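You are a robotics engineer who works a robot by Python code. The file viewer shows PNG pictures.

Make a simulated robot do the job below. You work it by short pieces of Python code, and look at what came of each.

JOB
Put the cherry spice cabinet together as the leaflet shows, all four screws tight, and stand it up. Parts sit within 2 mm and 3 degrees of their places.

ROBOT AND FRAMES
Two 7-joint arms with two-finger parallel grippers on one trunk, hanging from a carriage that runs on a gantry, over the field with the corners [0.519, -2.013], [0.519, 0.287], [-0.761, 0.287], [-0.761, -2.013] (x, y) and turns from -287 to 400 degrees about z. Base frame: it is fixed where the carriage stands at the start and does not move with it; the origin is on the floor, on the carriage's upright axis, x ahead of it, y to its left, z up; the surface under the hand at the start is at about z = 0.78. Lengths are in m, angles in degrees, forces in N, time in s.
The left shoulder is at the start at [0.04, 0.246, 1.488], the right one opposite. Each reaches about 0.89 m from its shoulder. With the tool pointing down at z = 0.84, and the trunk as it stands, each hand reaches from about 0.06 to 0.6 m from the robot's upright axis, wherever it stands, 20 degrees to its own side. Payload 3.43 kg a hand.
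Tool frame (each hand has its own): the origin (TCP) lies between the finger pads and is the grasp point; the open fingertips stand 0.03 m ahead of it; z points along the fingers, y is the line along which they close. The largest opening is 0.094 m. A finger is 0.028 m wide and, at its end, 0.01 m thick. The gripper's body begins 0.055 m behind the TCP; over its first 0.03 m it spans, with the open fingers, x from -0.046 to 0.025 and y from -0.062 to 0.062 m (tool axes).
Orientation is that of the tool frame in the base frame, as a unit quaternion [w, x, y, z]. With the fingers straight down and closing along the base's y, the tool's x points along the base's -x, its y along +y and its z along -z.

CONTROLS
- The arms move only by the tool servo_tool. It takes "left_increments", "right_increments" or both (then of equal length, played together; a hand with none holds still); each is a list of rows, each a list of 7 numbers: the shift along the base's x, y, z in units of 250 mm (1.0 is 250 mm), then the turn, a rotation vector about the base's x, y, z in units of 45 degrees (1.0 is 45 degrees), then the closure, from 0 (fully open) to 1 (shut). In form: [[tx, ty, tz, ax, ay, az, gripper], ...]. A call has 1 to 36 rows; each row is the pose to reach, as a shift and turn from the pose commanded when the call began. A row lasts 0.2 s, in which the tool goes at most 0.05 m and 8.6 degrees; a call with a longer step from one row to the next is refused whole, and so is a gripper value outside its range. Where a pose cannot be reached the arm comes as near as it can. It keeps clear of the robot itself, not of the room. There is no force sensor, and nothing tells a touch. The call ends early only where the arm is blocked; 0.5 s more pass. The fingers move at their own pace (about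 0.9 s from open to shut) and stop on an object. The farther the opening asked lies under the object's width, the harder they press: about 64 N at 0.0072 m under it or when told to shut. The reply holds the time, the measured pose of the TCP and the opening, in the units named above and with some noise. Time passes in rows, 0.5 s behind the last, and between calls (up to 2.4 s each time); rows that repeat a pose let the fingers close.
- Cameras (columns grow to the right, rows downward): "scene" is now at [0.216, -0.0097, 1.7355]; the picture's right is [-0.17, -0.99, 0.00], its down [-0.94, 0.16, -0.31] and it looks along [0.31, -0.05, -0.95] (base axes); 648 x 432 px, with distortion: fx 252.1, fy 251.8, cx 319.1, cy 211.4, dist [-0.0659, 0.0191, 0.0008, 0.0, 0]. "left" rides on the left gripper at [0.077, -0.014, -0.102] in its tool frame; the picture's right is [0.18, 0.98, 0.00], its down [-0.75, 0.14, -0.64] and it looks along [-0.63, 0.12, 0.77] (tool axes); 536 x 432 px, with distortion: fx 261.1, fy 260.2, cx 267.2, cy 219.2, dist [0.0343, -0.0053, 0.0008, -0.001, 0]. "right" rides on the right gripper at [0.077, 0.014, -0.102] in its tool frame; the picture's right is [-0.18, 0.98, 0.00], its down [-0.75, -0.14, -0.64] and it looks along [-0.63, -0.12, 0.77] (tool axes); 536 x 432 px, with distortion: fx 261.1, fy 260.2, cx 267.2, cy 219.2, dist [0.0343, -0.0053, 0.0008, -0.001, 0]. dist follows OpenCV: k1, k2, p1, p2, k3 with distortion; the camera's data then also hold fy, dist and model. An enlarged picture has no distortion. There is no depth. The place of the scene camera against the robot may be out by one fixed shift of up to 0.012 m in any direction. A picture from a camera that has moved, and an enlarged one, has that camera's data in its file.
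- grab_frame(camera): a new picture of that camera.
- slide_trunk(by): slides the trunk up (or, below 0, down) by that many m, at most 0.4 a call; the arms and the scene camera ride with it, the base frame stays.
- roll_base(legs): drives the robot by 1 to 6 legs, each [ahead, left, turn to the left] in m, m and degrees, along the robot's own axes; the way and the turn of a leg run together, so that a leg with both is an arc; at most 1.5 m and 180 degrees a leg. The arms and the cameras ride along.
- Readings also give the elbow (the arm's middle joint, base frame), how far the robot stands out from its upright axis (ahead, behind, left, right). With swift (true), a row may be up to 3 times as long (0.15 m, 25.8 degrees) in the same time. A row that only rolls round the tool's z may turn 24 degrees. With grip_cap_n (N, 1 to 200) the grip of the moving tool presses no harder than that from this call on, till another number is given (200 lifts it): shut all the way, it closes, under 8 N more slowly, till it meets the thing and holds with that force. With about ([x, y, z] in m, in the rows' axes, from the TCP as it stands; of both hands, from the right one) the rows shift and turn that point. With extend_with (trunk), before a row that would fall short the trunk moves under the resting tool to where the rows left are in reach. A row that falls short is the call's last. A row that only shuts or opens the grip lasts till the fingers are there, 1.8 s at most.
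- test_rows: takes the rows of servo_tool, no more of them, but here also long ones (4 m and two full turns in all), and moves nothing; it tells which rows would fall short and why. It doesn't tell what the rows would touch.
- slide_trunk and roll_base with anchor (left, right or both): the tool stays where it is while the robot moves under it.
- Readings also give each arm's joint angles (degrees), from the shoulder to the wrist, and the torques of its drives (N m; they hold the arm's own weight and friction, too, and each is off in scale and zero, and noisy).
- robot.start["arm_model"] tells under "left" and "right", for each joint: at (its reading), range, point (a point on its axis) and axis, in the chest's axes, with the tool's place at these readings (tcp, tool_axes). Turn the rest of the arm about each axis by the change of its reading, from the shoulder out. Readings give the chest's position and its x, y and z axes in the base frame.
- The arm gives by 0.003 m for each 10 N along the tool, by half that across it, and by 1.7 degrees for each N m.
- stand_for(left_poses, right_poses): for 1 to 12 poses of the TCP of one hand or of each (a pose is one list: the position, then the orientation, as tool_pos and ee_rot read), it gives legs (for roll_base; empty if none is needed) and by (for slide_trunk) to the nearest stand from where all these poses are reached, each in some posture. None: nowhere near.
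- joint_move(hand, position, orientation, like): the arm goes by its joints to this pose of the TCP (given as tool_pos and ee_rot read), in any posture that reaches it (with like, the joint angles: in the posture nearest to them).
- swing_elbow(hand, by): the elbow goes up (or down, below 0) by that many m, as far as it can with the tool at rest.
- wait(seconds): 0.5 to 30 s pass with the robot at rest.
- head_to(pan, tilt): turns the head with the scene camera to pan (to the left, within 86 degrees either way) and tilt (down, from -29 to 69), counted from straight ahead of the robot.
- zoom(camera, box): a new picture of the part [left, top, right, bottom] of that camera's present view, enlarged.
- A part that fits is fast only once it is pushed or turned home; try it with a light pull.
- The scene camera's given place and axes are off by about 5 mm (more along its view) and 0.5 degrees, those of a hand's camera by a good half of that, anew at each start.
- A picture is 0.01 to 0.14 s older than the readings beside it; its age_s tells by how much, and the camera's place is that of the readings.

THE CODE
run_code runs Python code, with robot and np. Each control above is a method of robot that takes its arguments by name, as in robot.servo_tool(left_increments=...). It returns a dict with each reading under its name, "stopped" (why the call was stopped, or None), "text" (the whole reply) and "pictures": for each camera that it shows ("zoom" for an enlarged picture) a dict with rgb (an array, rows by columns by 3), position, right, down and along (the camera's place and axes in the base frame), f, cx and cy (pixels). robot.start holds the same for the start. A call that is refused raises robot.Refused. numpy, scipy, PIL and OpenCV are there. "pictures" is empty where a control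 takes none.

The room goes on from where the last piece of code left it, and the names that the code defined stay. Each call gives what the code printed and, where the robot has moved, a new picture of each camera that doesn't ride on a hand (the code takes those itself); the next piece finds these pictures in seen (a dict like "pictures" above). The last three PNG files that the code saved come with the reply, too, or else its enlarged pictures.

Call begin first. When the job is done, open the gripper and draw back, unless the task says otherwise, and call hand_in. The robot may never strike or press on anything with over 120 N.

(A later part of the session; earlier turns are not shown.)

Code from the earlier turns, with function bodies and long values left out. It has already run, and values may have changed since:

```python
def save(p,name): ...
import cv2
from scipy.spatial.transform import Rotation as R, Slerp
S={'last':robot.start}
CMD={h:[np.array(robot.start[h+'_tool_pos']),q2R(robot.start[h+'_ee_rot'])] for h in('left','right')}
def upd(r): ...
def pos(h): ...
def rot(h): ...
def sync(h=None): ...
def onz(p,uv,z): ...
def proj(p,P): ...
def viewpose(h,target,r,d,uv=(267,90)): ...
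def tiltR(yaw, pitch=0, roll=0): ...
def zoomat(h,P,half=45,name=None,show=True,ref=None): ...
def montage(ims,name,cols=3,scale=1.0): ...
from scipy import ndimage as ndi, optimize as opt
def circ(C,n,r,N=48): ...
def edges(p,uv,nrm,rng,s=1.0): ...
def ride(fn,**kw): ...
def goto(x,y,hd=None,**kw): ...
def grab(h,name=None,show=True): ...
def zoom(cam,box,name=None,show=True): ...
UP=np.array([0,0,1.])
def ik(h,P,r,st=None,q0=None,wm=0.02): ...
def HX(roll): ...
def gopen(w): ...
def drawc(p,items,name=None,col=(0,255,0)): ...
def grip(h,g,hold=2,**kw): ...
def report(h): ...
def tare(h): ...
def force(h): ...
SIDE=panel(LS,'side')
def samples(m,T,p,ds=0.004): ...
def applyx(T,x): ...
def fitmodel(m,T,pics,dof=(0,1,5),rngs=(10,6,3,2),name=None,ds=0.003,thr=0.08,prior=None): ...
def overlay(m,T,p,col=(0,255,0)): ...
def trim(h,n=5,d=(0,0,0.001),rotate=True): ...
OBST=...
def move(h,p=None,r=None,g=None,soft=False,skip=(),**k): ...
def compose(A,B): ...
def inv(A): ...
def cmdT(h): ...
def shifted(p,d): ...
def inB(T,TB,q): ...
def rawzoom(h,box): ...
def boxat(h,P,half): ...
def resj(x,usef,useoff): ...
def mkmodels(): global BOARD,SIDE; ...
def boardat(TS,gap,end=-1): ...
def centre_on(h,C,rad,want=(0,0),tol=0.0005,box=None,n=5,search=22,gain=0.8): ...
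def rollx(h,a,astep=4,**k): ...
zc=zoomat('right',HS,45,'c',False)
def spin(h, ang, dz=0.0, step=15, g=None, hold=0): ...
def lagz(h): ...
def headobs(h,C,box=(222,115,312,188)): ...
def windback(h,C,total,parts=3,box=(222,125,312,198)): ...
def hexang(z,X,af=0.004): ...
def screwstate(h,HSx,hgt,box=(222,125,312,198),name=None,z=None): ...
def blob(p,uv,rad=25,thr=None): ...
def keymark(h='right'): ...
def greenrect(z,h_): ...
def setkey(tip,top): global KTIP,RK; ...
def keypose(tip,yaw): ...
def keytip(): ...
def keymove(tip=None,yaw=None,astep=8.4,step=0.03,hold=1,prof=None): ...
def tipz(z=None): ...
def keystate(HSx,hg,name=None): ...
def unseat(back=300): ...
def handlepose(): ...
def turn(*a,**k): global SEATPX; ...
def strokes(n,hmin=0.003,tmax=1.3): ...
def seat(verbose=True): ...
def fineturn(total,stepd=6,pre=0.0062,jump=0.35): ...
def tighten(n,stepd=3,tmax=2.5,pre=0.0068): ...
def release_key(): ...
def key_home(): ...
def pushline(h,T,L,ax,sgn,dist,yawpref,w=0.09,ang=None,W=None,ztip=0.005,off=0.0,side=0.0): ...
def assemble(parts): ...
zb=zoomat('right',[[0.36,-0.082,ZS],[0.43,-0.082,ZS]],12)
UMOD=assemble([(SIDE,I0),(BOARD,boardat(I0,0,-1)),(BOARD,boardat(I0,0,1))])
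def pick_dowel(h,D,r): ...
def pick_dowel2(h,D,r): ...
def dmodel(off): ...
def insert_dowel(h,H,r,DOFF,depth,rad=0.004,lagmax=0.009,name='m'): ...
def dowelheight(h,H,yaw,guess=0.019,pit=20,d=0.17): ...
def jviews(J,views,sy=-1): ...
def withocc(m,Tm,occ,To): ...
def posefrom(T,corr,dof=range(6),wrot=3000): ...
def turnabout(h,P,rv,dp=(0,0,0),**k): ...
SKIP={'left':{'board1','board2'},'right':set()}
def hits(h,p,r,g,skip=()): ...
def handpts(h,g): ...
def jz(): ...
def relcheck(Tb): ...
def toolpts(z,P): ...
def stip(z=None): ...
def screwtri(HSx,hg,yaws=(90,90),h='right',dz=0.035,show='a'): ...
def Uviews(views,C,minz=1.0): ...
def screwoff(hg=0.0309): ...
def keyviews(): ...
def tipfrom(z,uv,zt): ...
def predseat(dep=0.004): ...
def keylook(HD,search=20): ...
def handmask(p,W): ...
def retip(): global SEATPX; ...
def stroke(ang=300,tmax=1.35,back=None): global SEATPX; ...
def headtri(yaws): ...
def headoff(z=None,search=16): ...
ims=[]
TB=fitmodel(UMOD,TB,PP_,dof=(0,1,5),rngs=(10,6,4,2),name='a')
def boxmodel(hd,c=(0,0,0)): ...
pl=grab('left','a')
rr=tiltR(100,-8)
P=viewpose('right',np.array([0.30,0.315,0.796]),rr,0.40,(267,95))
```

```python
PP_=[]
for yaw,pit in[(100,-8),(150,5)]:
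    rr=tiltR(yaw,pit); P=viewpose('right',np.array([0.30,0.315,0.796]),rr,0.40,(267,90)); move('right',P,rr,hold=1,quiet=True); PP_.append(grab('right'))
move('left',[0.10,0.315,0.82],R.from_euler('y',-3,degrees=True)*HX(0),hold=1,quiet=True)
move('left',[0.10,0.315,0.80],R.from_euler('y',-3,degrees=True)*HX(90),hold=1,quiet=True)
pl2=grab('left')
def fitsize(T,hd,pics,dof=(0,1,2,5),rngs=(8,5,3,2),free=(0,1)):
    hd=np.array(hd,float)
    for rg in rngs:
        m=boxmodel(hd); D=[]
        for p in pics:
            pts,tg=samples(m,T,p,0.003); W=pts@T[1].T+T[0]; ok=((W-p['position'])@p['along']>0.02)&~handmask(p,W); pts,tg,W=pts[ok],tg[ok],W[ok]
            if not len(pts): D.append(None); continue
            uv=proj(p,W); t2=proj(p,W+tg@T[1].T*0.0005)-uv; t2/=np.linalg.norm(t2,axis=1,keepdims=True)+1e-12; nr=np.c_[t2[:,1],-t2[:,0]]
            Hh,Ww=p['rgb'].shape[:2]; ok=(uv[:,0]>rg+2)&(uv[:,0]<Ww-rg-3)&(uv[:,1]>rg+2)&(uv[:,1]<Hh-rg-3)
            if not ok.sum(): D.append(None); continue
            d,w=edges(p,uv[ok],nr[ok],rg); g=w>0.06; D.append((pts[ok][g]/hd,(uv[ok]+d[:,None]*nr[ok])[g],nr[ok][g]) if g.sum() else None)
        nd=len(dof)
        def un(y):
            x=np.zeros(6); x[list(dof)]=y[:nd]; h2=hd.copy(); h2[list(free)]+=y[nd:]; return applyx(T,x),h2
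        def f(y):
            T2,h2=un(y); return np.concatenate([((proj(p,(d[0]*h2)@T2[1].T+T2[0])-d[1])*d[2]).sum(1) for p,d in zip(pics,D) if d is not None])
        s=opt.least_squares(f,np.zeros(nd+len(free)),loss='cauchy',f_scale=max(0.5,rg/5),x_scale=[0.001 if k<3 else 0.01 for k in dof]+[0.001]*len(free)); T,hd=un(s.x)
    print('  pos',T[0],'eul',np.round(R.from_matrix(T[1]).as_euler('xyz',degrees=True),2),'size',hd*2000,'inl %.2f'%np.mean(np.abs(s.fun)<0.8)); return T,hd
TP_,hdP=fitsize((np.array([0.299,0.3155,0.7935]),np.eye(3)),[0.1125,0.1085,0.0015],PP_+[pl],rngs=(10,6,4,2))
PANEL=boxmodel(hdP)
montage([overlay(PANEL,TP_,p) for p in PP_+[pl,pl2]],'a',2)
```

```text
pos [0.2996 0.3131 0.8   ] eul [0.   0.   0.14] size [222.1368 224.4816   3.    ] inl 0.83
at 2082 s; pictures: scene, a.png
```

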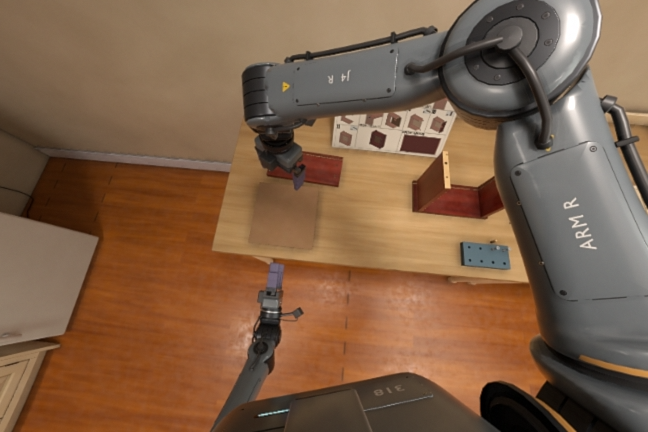

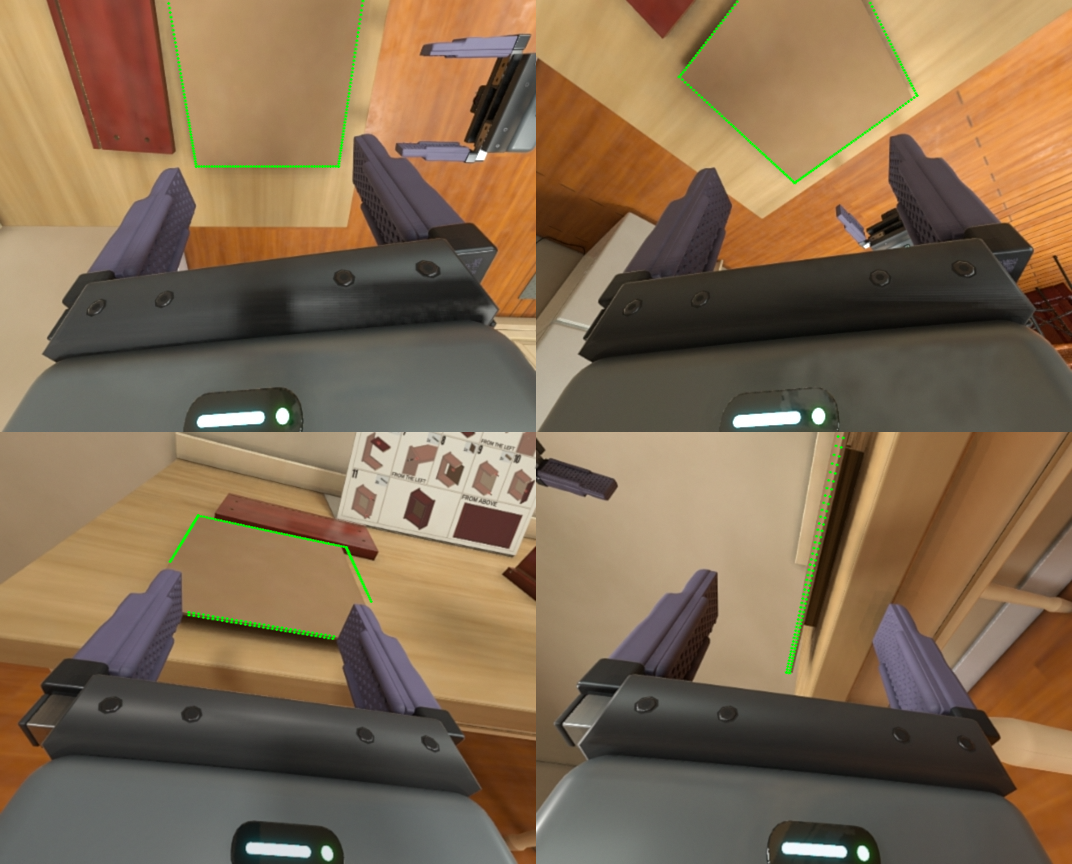

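```python
zl=zoomat('left',[[0.19,0.2,0.8],[0.19,0.42,0.8]],10,None)
zl2=zoomat('left',[[0.19,0.30,0.79]],35,None)
PP2=[]
for yaw,pit,d in[(170,0,0.42),(100,5,0.44),(30,0,0.42)]:
    rr=tiltR(yaw,pit); P=viewpose('right',np.array([0.30,0.315,0.80]),rr,d,(267,115)); move('right',P,rr,hold=1,quiet=True); p=grab('right')
    cs=[TP_[0]+[sx*0.113,sy*0.113,0] for sx in(-1,1) for sy in(-1,1)]; z=zoomat('right',cs,6); PP2+=[z]
    fitsize(TP_,hdP,[z],dof=(0,1,5),rngs=(10,6,3,2))
TP_,hdP=fitsize(TP_,hdP,PP2+[pl,pl2,zl],rngs=(8,6,4,2)); PANEL=boxmodel(hdP)
montage([overlay(PANEL,TP_,p) for p in PP2+[zl,zl2]],'a',3)
```

```text
pos [0.3004 0.3138 0.8   ] eul [0.  0.  0.2] size [222.0061 221.1934   3.    ] inl 0.91
  pos [0.299  0.3127 0.8   ] eul [0.   0.   0.22] size [222.9286 222.6274   3.    ] inl 0.90
  pos [0.2991 0.3172 0.8   ] eul [0.   0.   0.33] size [222.7952 225.8059   3.    ] inl 0.78
  pos [0.2995 0.3139 0.7972] eul [0.   0.   0.22] size [223.6741 223.9767   3.    ] inl 0.75
at 2089 s; pictures: scene, a.png
```

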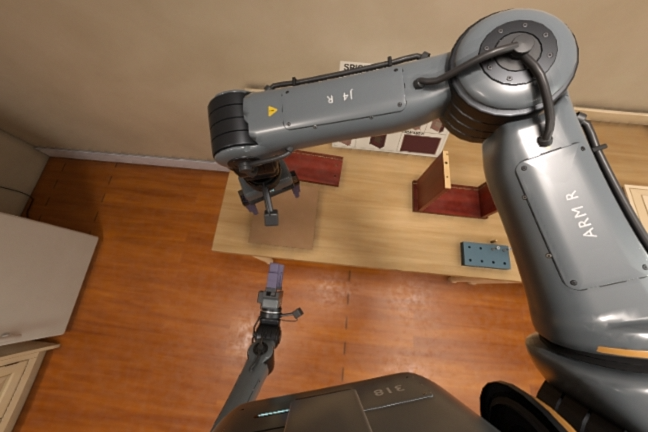

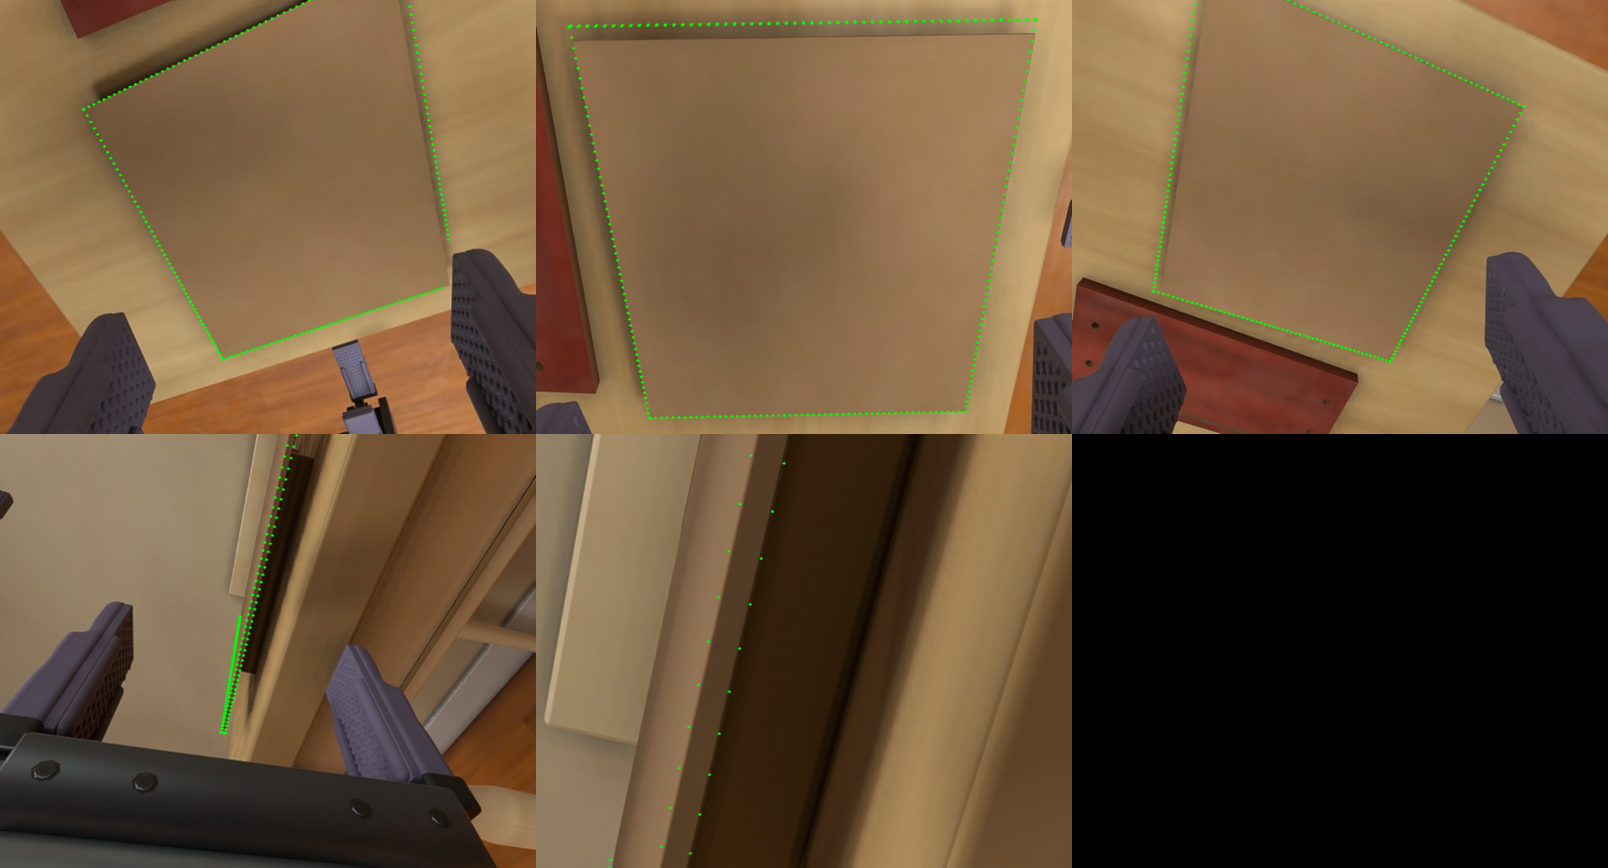

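```python
TP_,hdP=fitsize((np.array([0.2995,0.3175,0.7970]),TP_[1]),[0.112,0.1083,0.0014],PP2+[pl,pl2,zl],rngs=(4,3,2)); PANEL=boxmodel(hdP)
for z in PP2: fitsize(TP_,hdP,[z],dof=(0,1,5),rngs=(4,3,2))
montage([overlay(PANEL,TP_,p) for p in PP2],'a',3)
# strip: near-bottom corners in the low view
for uv in[(313,24),(254,239),(243,236),(299,20)]: print(onz(zl,uv,0.7795)[0],onz(zl,uv,0.7957)[0])
print(zl['position'])
```

```text
pos [0.2995 0.3169 0.7972] eul [0.   0.   0.19] size [223.695  218.1206   2.8   ] inl 0.80
  pos [0.2995 0.3166 0.7972] eul [0.   0.   0.19] size [223.6523 217.7345   2.8   ] inl 0.97
  pos [0.2989 0.3169 0.7972] eul [0.   0.   0.21] size [224.5479 218.3474   2.8   ] inl 0.91
  pos [0.3    0.3171 0.7972] eul [0.   0.   0.17] size [224.4438 217.9951   2.8   ] inl 0.86
[0.2402 0.2421 0.7795] [0.0987 0.2394 0.7957]
[0.2378 0.3965 0.7795] [0.0977 0.3038 0.7957]
[0.3744 0.4858 0.7795] [0.1547 0.341  0.7957]
[0.3487 0.2439 0.7795] [0.1439 0.2402 0.7957]
[-0.0024  0.2375  0.8073]
at 2089 s; pictures: a.png
```

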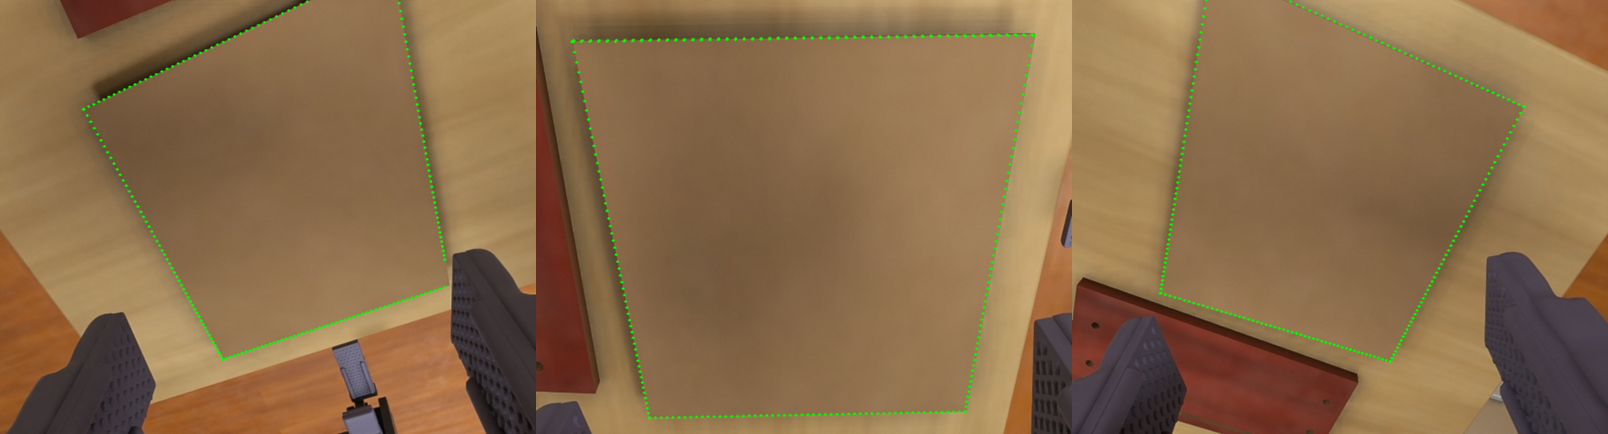

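```python
move('left',[0.09,0.315,0.86],HX(45),quiet=True); move('left',[0.09,0.315,0.88],HX(0),g=gopen(0.02),hold=4,quiet=True)
C=np.array([0.08,0.315,0.88])
rr=tiltR(100,-18); P=viewpose('right',C,rr,0.22,(267,125)); print(P)
move('right',[0.22,0.25,1.1],tiltR(100),quiet=True)
rr=tiltR(190,-8); P=viewpose('right',C,rr,0.22,(267,125)); print(P)
move('right',P,rr,hold=1,quiet=True)
z=zoomat('right',[C+[0.045,0,0],C-[0.05,0,0]],8)
Lp,Lr=pos('left'),rot('left'); it=[]
for zz in np.arange(-0.05,0.031,0.01): it.append(Lp+Lr.apply([[0.014,-0.035,zz],[0.014,0.035,zz]]))
for yy in(-0.03,-0.02,-0.01,0.01,0.02,0.03): it.append(Lp+Lr.apply([[0.014,yy,-0.05],[0.014,yy,0.03]]))
montage([z['rgb'],drawc(z,it)],'a',2,1.5); print(S['last']['left_opening'],z['position'])
```

```text
[0.0744 0.3507 0.9797]
[0.0619 0.3125 0.9844]
0.02 [0.1222 0.3132 1.0951]
at 2099 s; pictures: scene, a.png
```

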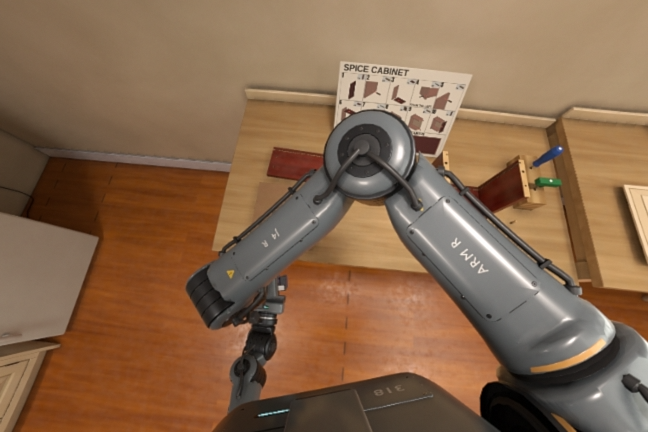

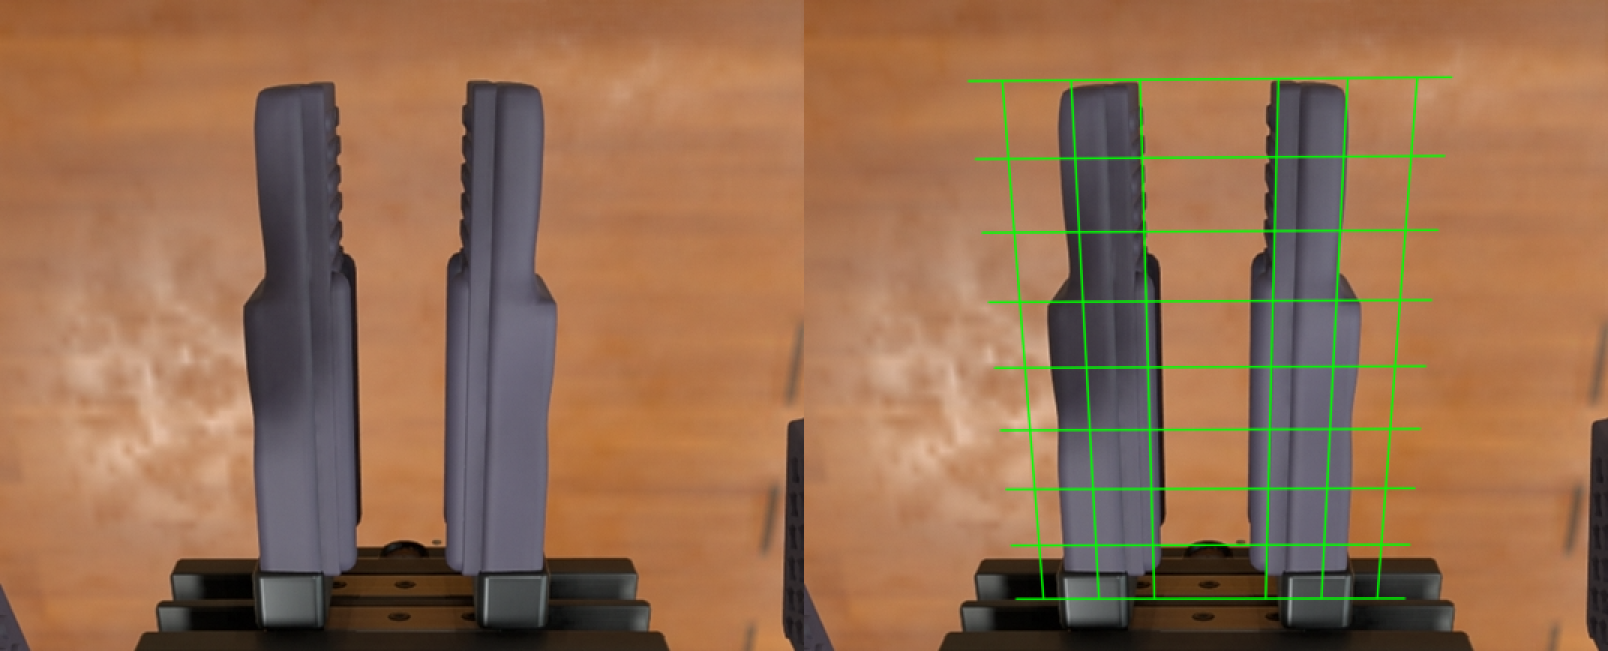

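```python
move('right',[0.25,0.15,1.12],tiltR(170),quiet=True)
print(S['last']['left_joint angles'])
def PH(roll,pitch,yaw=0): return R.from_euler('z',yaw,degrees=True)*R.from_euler('y',pitch,degrees=True)*HX(roll)
move('left',[0.09,0.317,0.86],PH(45,2),quiet=True)
move('left',[0.11,0.317,0.802],PH(90,4),g=gopen(0.012),hold=2,quiet=True); print(S['last']['left_joint angles'])
trim('left')
move('left',[0.145,0.317,0.8041],PH(90,4),step=0.012,hold=1,quiet=True); report('left')
z=zoomat('left',[0.185,0.317,0.797],40)
it=[circ([0.1875,0.317,0.7957],UP,0.0003),circ([0.1875,0.317,0.7987],UP,0.0003),[[0.1875,0.29,0.7957],[0.1875,0.35,0.7957]],[[0.1875,0.29,0.7987],[0.1875,0.35,0.7987]]]
montage([z['rgb'],drawc(z,it)],'a',2,1.5)
```

```text
[-41.7, -6.3, -2.2, 93.3, -21.4, 34.4, 160.8]
[-29.5, 3.5, -18.3, 75.7, 3.6, 40.1, 86.1]
left trim mm [-0.4   0.2   0.24] deg [ 0.12 -0.33  0.11]
Traceback (most recent call last):
  File "code218", line 7, in <module>
    move('left',[0.145,0.317,0.8041],PH(90,4),step=0.012,hold=1,quiet=True); report('left')
    ~~~~^^^^^^^^^^^^^^^^^^^^^^^^^^^^^^^^^^^^^^^^^^^^^^^^^^^^^^^^^^^^^^^^^^^
  File "code56", line 22, in move
    if o: raise Short('guard: %s would hit %s at %d/%d'%(h,o,i,n))
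          ^^^^^^^^^^^^^^^^^^^^^^^^^^^^^^^^^^^^^^^^^^^^^^^^^^^^^^^^
Short: guard: left would hit ['table'] at 1/2
at 2106 s; pictures: scene
```

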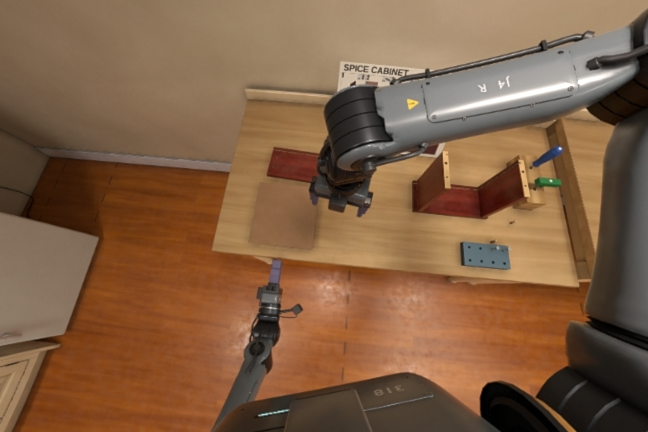

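```python
tare('left')
move('left',[0.148,0.317,0.8039],PH(90,4),step=0.012,hold=1,quiet=True,skip=('table',)); report('left'); print(np.round(force('left'),1))
z=zoomat('left',[0.185,0.317,0.797],40)
it=[[[0.1875,0.29,0.7957],[0.1875,0.35,0.7957]],[[0.1875,0.29,0.7987],[0.1875,0.35,0.7987]],toolpts(z,[[-0.014,0.006,0.03],[0.014,0.006,0.03]]),toolpts(z,[[-0.014,-0.006,0.03],[0.014,-0.006,0.03]])]
montage([z['rgb'],drawc(z,it)],'a',2,1.5)
```

```text
left cmd [0.148  0.317  0.8039] read-cmd [-1.  -0.3  0.2] rot [0.12 0.13 0.23] tq [ 1.44 -2.43  0.57  6.27 -0.38  0.6   0.41] open 0.012
[-4.4  1.3  2.3  0.1  0.1  0. ]
at 2107 s; pictures: scene, a.png
```

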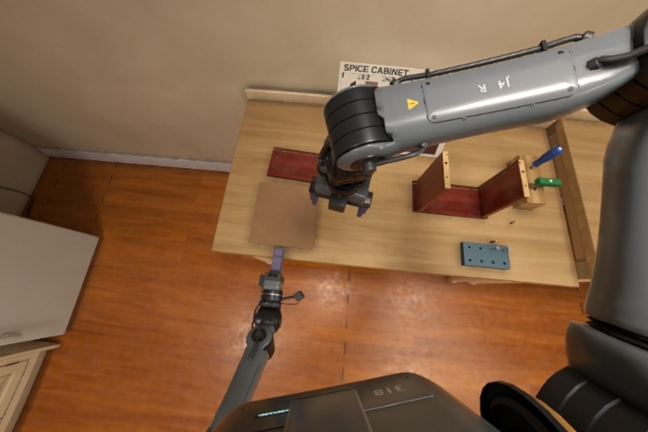

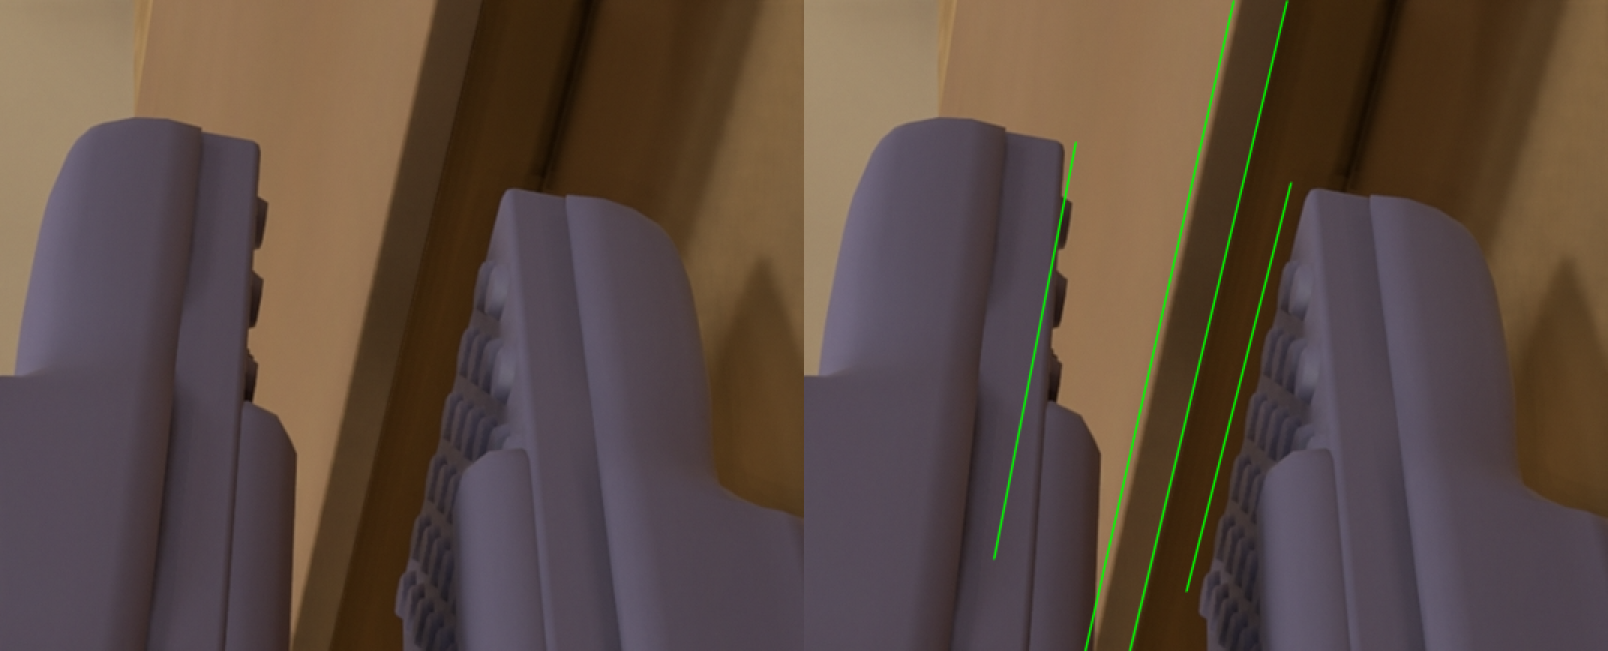

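```python
move('left',[0.15,0.317,0.8018],PH(90,4),hold=1,quiet=True,skip=('table',))
tare('left')
move('left',[0.165,0.317,0.8018],PH(90,4),step=0.005,hold=1,quiet=True,skip=('table',)); print(np.round(force('left'),1)); z1=zoomat('left',[0.19,0.317,0.797],45)
move('left',[0.180,0.317,0.8018],PH(90,4),step=0.005,hold=1,quiet=True,skip=('table',)); print(np.round(force('left'),1)); z2=zoomat('left',[0.19,0.317,0.797],45)
move('left',[0.180,0.317,0.8022],PH(90,1.2),hold=1,quiet=True,skip=('table',))
grip('left',1,hold=4); print(np.round(force('left'),1)); z3=zoomat('left',[0.19,0.317,0.797],45)
move('left',[0.180,0.317,0.83],PH(90,0),step=0.006,hold=1,quiet=True,skip=('table',)); print(np.round(force('left'),1),S['last']['left_opening'])
pl=grab('left')
montage([z1['rgb'],z2['rgb'],z3['rgb'],pl['rgb']],'a',2)
```

```text
[-1.   0.   0.3 -0.1 -0.2  0. ]
[-2.9 -0.7  0.5  0.  -0.   0.3]
left opening 0.0017 None
[-3.5  0.   2.1  0.1  0.2  0.1]
[ 1.1 -1.7 -5.1 -0.2 -0.5  0.3] 0.0017
at 2114 s; pictures: scene, a.png
```

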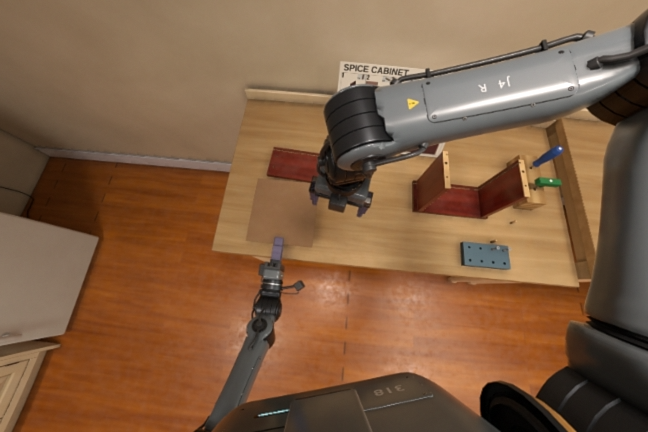

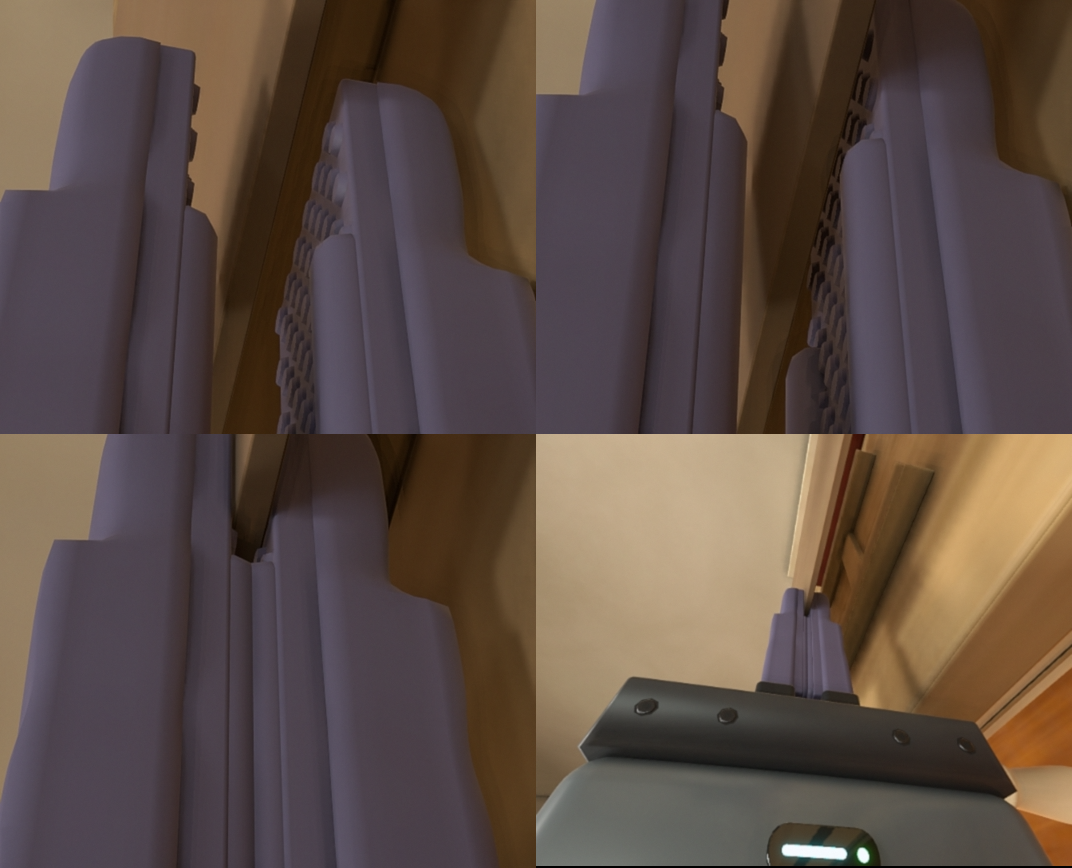

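```python
PINL=compose(inv((np.array([0.180,0.317,0.8022]),PH(90,1.2).as_matrix())),(np.array([0.2995,0.3169,0.7997]),(R.from_euler('z',0.19,degrees=True)*R.from_euler('y',1.2,degrees=True)).as_matrix()))
move('right',[0.27,0.0,1.18],tiltR(170),quiet=True)
move('left',[0.16,0.30,0.90],PH(90,0),step=0.02,quiet=True)
move('left',[0.15,0.25,0.95],PH(130,0),step=0.02,astep=5,quiet=True)
move('left',[0.15,0.22,0.95],PH(180,0),step=0.02,astep=5,hold=1,quiet=True); report('left')
Tp=compose(cmdT('left'),PINL); print(Tp)
PP_=[]
for yaw,pit,d in[(110,30,0.40),(150,15,0.36)]:
    rr=tiltR(yaw,pit); P=viewpose('right',Tp[0]+[0,0,0.02],rr,d,(267,115)); print(P); move('right',P,rr,hold=1,quiet=True); PP_.append(grab('right'))
Tp=fitmodel(PANEL,Tp,PP_,dof=range(6),rngs=(8,5,3,2),name='a')
```

```text
left cmd [0.15 0.22 0.95] read-cmd [-0.3  0.3 -1.4] rot [0.08 0.   0.08] tq [ 0.37 -4.34 -1.18  8.31 -0.31  1.14  0.41] open 0.0017
(array([0.2695, 0.22  , 0.9499]), array([[ 1.    , -0.0033, -0.    ],
       [ 0.    ,  0.0001, -1.    ],
       [ 0.0033,  1.    ,  0.0001]]))
[0.3226 0.0495 1.1896]
[0.3477 0.1678 1.1947]
  fit pos [0.2697 0.2199 0.9488] eul [90.05 -0.18  0.4 ] n 671 inl 0.79
at 2125 s; pictures: scene, a.png
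```

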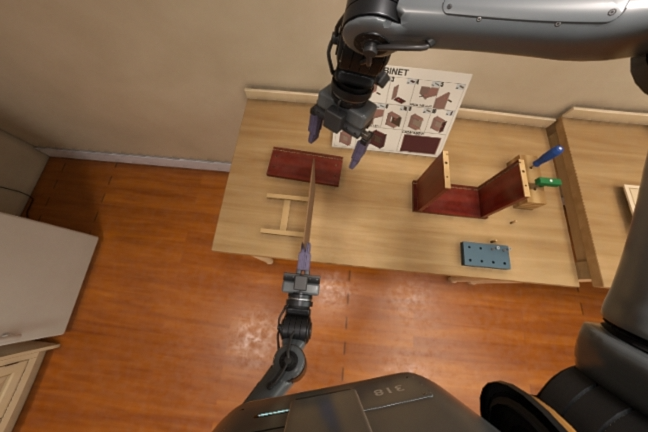

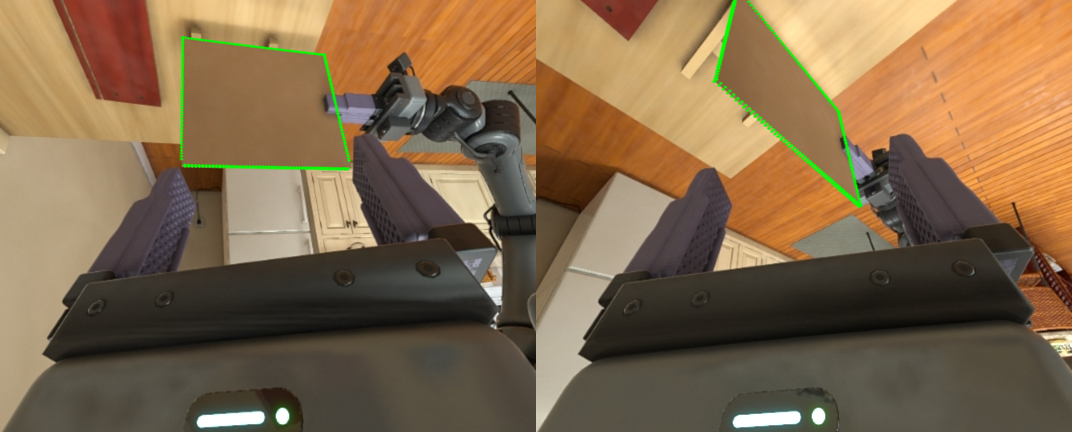

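```python
RR=tiltR(180.3)
G=Tp[0]+Tp[1]@np.array([0.056,0.109+0.0075,0]); print(G)
move('right',G+[0,0,0.06],RR,g=gopen(0.03),hold=1,quiet=True); trim('right')
move('right',G+[0,0,0.032],RR,hold=1,quiet=True)
p=grab('right'); z=zoom('right',[200,20,340,200])
Tq=fitmodel(PANEL,Tp,[p,z],dof=(0,1,5),rngs=(6,4,2)); G2=Tq[0]+Tq[1]@np.array([0.056,0.109+0.0075,0]); print(G2, 'in tool',z['TR'].T@(G2-z['TP'])*1000)
montage([overlay(PANEL,Tq,p),cv2.resize(overlay(PANEL,Tq,z),(336,432))],'a',2) if False else save(overlay(PANEL,Tq,p),'a.png')
save(overlay(PANEL,Tq,z),'b.png')
```

```text
[0.3254 0.2202 1.0655]
right trim mm [-0.24  0.24 -0.57] deg [0.21 0.21 0.18]
  fit pos [0.2695 0.219  0.9488] eul [90.05 -0.18  0.19] n 369 inl 0.83
[0.3251 0.2191 1.0655] in tool [ 1.7019 -1.6438 32.6353]
at 2130 s; pictures: scene, a.png, b.png
```

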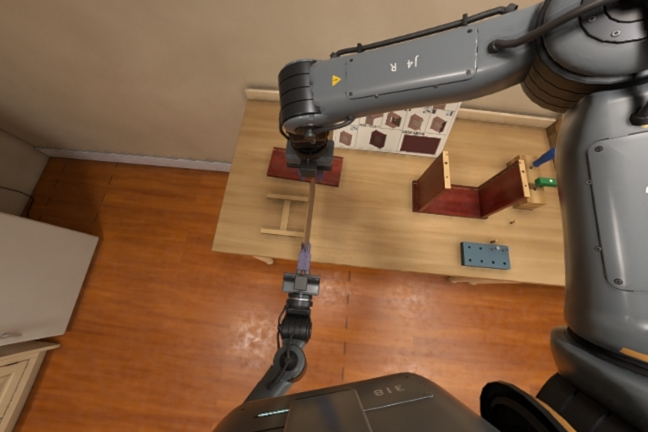

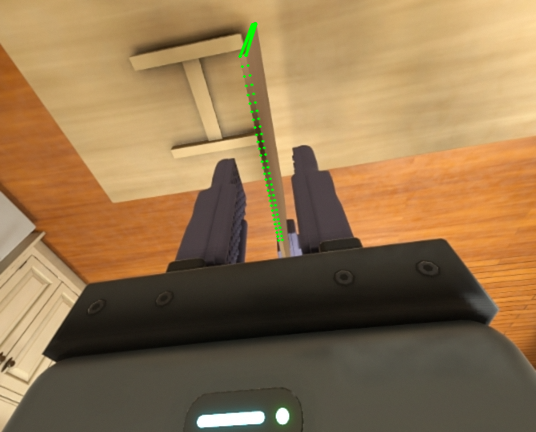

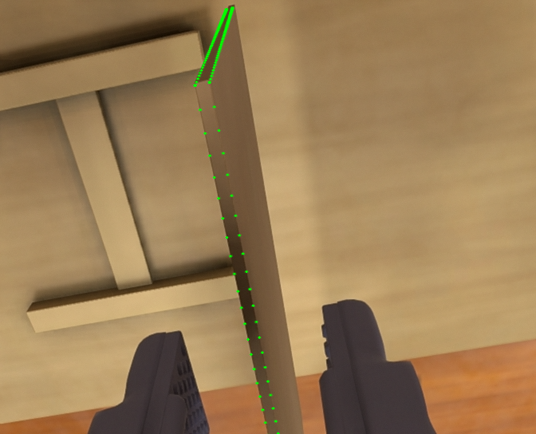

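```python
move('right',CMD['right'][0]+[0,0.0014,-0.032],RR,step=0.008,hold=1,quiet=True)
p=grab('right'); z=zoom('right',[200,20,340,200])
Tq=fitmodel(PANEL,Tq,[p,z],dof=(0,1,5),rngs=(6,4,2)); G2=Tq[0]+Tq[1]@np.array([0.056,0.109+0.0075,0]); t=z['TR'].T@(G2-z['TP']); print('in tool',t*1000)
if abs(t[1])>0.0008: move('right',CMD['right'][0]+CMD['right'][1].apply([0,t[1],0]),hold=1,quiet=True)
tare('right'); tare('left')
grip('right',1,hold=4); print(np.round(force('right'),1),np.round(force('left'),1))
z1=zoom('right',[215,115,325,204])
grip('left',gopen(0.03),hold=4); print(S['last']['right_opening'])
move('left',CMD['left'][0]+[-0.06,0,0],step=0.02,quiet=True)
pr=grab('right'); montage([z1['rgb'],pr['rgb']],'a',2)
PINR=compose(inv((pos('right'),CMD['right'][1].as_matrix())),Tq); print(PINR)
```

```text
fit pos [0.2703 0.2209 0.9488] eul [90.05 -0.18 -1.24] n 222 inl 0.66
in tool [2.1085 1.9998 0.2369]
right opening 0.002 None
[ 0.   1.   0.5  0.3 -0.2 -0.2] [-0.7 -3.1 -0.2  0.  -0.1  0.3]
left opening 0.0302 None
0.002
(array([-0.0548, -0.0036,  0.1156]), array([[ 0.9996, -0.0032, -0.027 ],
       [ 0.027 ,  0.0009,  0.9996],
       [-0.0032, -1.    ,  0.0009]]))
at 2137 s; pictures: scene, a.png
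```

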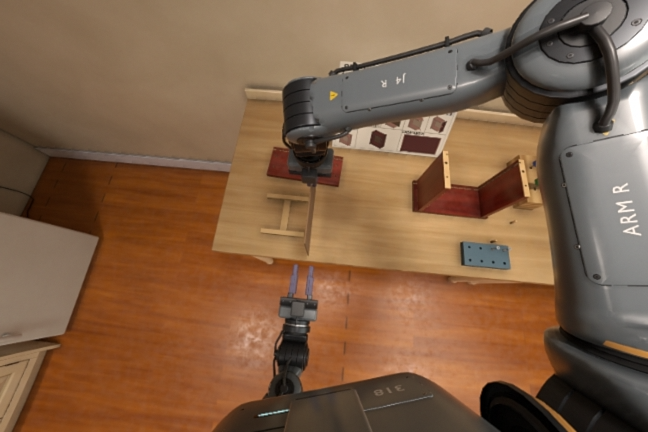

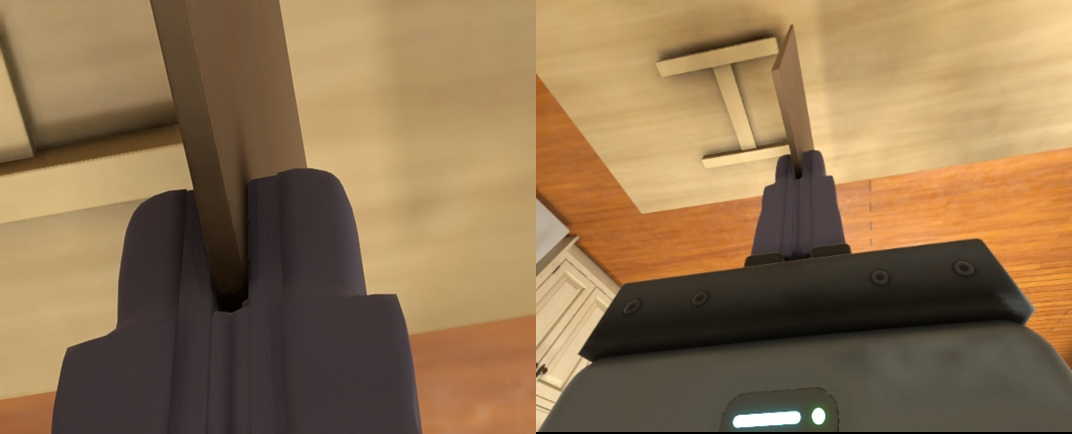

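```python
PINR=(np.array([-0.055,0,0.1162]),np.array([[1,0,0],[0,0,1],[0,-1,0.]]))
qr=S['last']['right_joint angles']; ql=S['last']['left_joint angles']; print(qr,ql)
for st in ([-0.16,-0.25,15,1.39],[-0.10,-0.25,15,1.45],[-0.05,-0.25,15,1.45],[-0.05,-0.20,10,1.48],[-0.10,-0.30,15,1.48]):
    print(st)
    for P,r_,h,q0 in [([0.47,-0.329,1.25],tiltR(90),'right',[120,0,-120,100,-54,25,100]),([0.47,-0.329,1.01],tiltR(90),'right',[120,0,-120,100,-54,25,100]),([0.40,-0.09,1.08],tiltR(-60,35),'left',[-3,40,-60,75,58,13,0]),([0.36,-0.25,1.03],PH(0,0),'left',ql)]:
        q,e,mg=ik(h,np.array(P),r_,st=np.array(st),q0=q0); print('  ',h,P,np.round(q),round(e,3),round(mg))
```

```text
[107.6, 7.0, -126.4, 92.8, -55.4, 15.4, 10.0] [-36.3, 13.5, -46.5, 103.7, 32.2, 26.8, -4.2]
[-0.16, -0.25, 15, 1.39]
   right [0.47, -0.329, 1.25] [ 126.   22. -134.   78.  -70.   38.   64.] 0.0 13
   right [0.47, -0.329, 1.01] [  92.   26. -117.   69.  -66.   11.   59.] 0.0 18
   left [0.4, -0.09, 1.08] [ 69.  25. -72.  79. -63.  -4.  60.] 0.002 21
   left [0.36, -0.25, 1.03] [  27.   -1.  -88.   75.   65.  -21. -158.] 0.0 19
[-0.1, -0.25, 15, 1.45]
   right [0.47, -0.329, 1.25] [ 122.   31. -127.   95.  -68.   25.   75.] 0.0 16
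   right [0.47, -0.329, 1.01] [  83.   31. -112.   79.  -64.   -1.   64.] 0.0 20
   left [0.4, -0.09, 1.08] [ 62.  32. -75.  91. -56.  -9.  61.] 0.001 28
   left [0.36, -0.25, 1.03] [  15.   -0.  -84.   72.   65.   -7. -160.] 0.0 19
[-0.05, -0.25, 15, 1.45]
   right [0.47, -0.329, 1.25] [ 124.   35. -125.  107.  -68.   22.   83.] 0.0 16
   right [0.47, -0.329, 1.01] [  84.   35. -113.   91.  -64.   -6.   71.] 0.0 20
   left [0.4, -0.09, 1.08] [ 63.  38. -81. 103. -51. -11.  67.] 0.001 33
   left [0.36, -0.25, 1.03] [   7.    3.  -81.   80.   65.   -2. -167.] 0.0 19
[-0.05, -0.2, 10, 1.48]
   right [0.47, -0.329, 1.25] [ 119.   35. -125.  105.  -68.   18.   76.] 0.0 16
   right [0.47, -0.329, 1.01] [  79.   34. -111.   85.  -62.   -7.   62.] 0.001 22
   left [0.4, -0.09, 1.08] [ 56.  38. -78. 103. -49. -19.  67.] 0.0 35
   left [0.36, -0.25, 1.03] [   6.   -6.  -80.   65.   70.    2. -162.] 0.0 14
[-0.1, -0.3, 15, 1.48]
   right [0.47, -0.329, 1.25] [ 116.   24. -125.   91.  -66.   23.   79.] 0.0 18
   right [0.47, -0.329, 1.01] [  79.   22. -110.   69.  -63.   -2.   63.] 0.0 21
   left [0.4, -0.09, 1.08] [ 58.  35. -74.  86. -55.  -6.  53.] 0.001 29
   left [0.36, -0.25, 1.03] [  14.    5.  -82.   72.   63.   -4. -155.] 0.0 21
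at 2137 s; pictures: none, as the robot has not moved
```

```python
move('right',[0.326,0.18,1.19],tiltR(135),astep=6,quiet=True); move('right',[0.326,0.12,1.20],tiltR(90),astep=6,quiet=True)
ride(robot.slide_trunk,by=0.06)
goto(-0.10,-0.25,15)
move('right',[0.4696,-0.327,1.255],tiltR(90),hold=1,quiet=True); trim('right')
move('right',[0.4696,-0.327,1.25],tiltR(90),hold=1,quiet=True)
print(S['last']['left_joint angles'])
move('left',[0.16,-0.10,1.05],PH(180,0),g=0,quiet=True)
Tp=compose(cmdT('right'),PINR); print(Tp[0])
pl=grab('left'); save(overlay(PANEL,Tp,pl),'a.png')
```

```text
base [-0.1551  0.1306 15.6   ] chest z 1.4502 L [0.0884 0.2197 1.0089] R [0.3259 0.1194 1.2604]
base [-0.0992 -0.259  14.7   ] chest z 1.4505 L [ 0.146  -0.1686  1.0101] R [ 0.3819 -0.2723  1.2595]
right trim mm [-0.62  1.3   0.96] deg [ 0.16 -0.16 -0.16]
[-36.3, 13.6, -46.6, 104.1, 32.3, 26.5, -4.3]
[ 0.4696 -0.272   1.1338]
at 2151 s; pictures: scene, a.png
```

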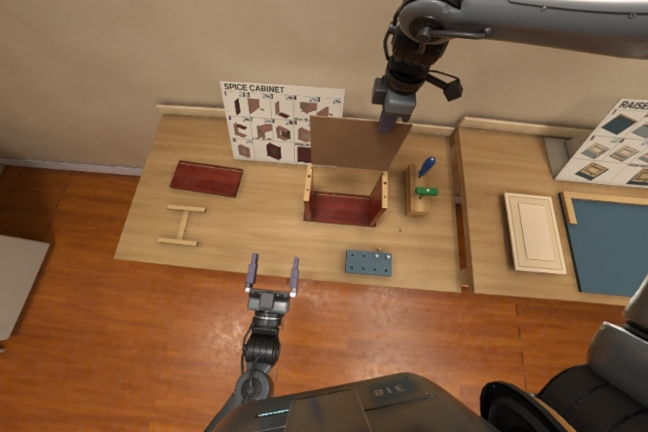

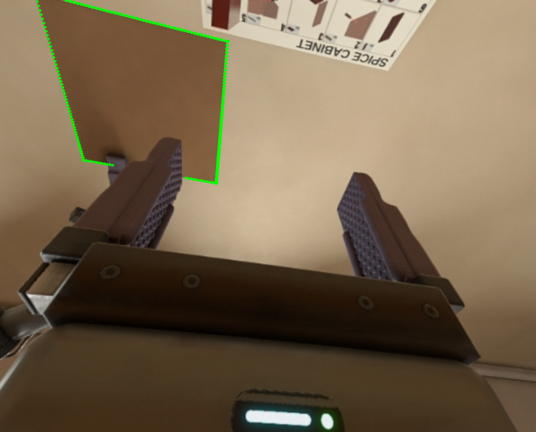

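```python
ZU=1.0025
def cornerpts(sy): return TB[0]+TB[1]@np.array([0.0484,sy*0.111,ZU-0.7875])
def lview(yaw,pit,C,d,uv=(267,115)):
    rr=tiltR(yaw,pit); P=viewpose('left',np.array(C),rr,d,uv); move('left',P,rr,hold=1,quiet=True); return P
move('right',[0.4696,-0.3257,1.238],tiltR(90),hold=1,quiet=True)
Tp=compose(cmdT('right'),PINR)
OBST['panel']=((0.46,-0.39,1.0),(0.48,-0.155,1.30)); SKIP['right']={'panel'}
move('left',[0.22,-0.2,1.08],tiltR(-5,60),quiet=True)
print(lview(-5,40,[0.4696,-0.27,1.01],0.30)); pa=grab('left'); za=zoomat('left',[cornerpts(1),cornerpts(-1)],20)
za1=zoomat('left',cornerpts(1)+[0,0,0.005],22); za2=zoomat('left',cornerpts(-1)+[0,0,0.005],22)
move('left',[0.35,-0.08,1.10],tiltR(-45,35),quiet=True)
print(lview(-80,25,cornerpts(1),0.25)); pb=grab('left'); zb=zoomat('left',cornerpts(1)+[0,0,0.005],25)
pc=grab('right'); zc=zoomat('right',cornerpts(-1)+[0,0,0.005],22)
ims=[]
for q in (pa,za1,za2,pb,zb,zc):
    q2=dict(q); q2['rgb']=overlay(UMOD,TB,q,(0,255,255)); ims.append(overlay(PANEL,Tp,q2))
montage(ims,'a',3)
```

```text
!!! STOPPED None ["left hand out of reach, approached as far as the arm can: row 3 (row 3: the arm would meet the robot's body; short by 0.013 m and 2.0 degrees)"]
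left at [ 0.3014 -0.2436  1.1211] err mm [-39.6  17.6 -20.7] ang 6.7 open 0.0942
Traceback (most recent call last):
  File "code226", line 9, in <module>
    print(lview(-5,40,[0.4696,-0.27,1.01],0.30)); pa=grab('left'); za=zoomat('left',[cornerpts(1),cornerpts(-1)],20)
          ~~~~~^^^^^^^^^^^^^^^^^^^^^^^^^^^^^^^^
  File "code226", line 4, in lview
    rr=tiltR(yaw,pit); P=viewpose('left',np.array(C),rr,d,uv); move('left',P,rr,hold=1,quiet=True); return P
                                                               ~~~~^^^^^^^^^^^^^^^^^^^^^^^^^^^^^^^
  File "code56", line 24, in move
    if not res['ok'] and not soft: raise Short(h)
                                   ^^^^^^^^^^^^^^
Short: left
at 2156 s; pictures: scene
```

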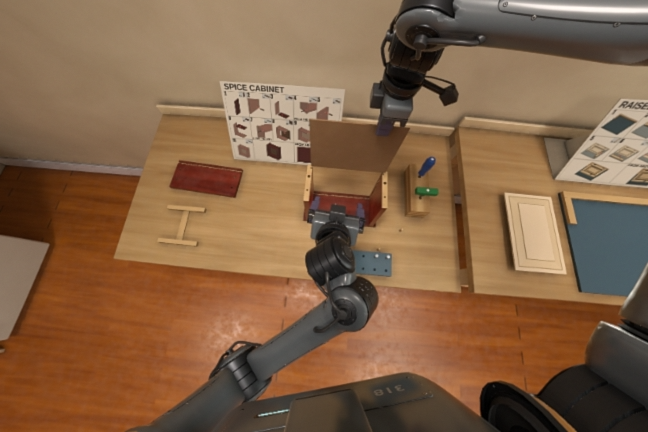

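```python
pa=grab('left'); za1=zoomat('left',cornerpts(1)+[0,0,0.005],22); za2=zoomat('left',cornerpts(-1)+[0,0,0.005],22)
move('left',[0.28,-0.12,1.10],tiltR(-20,45),quiet=True)
r_=upd(robot.swing_elbow(hand='left',by=0.15)); print(r_['stopped'],r_['left_joint angles'],r_['left_elbow']); sync('left')
move('left',[0.36,-0.06,1.11],tiltR(-50,35),quiet=True)
print(lview(-80,25,cornerpts(1),0.25)); pb=grab('left'); zb=zoomat('left',cornerpts(1)+[0,0,0.005],25)
pc=grab('right'); zc=zoomat('right',cornerpts(-1)+[0,0,0.005],22)
ims=[]
for q in (pa,za1,za2,pb,zb,zc):
    q2=dict(q); q2['rgb']=overlay(UMOD,TB,q,(0,255,255)); ims.append(overlay(PANEL,Tp,q2))
montage(ims,'a',3)
```

```text
!!! STOPPED None ["left hand out of reach, approached as far as the arm can: row 4 (row 4: the arm would meet the robot's body; short by 0.016 m and 2.0 degrees)"]
left at [ 0.2831 -0.133   1.1015] err mm [  3.1 -13.    1.5] ang 1.8 open 0.0942
Traceback (most recent call last):
  File "code227", line 2, in <module>
    move('left',[0.28,-0.12,1.10],tiltR(-20,45),quiet=True)
    ~~~~^^^^^^^^^^^^^^^^^^^^^^^^^^^^^^^^^^^^^^^^^^^^^^^^^^^
  File "code56", line 24, in move
    if not res['ok'] and not soft: raise Short(h)
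                                   ^^^^^^^^^^^^^^
Short: left
at 2157 s; pictures: scene, 2446_zoom.png, 2447_zoom.png
```

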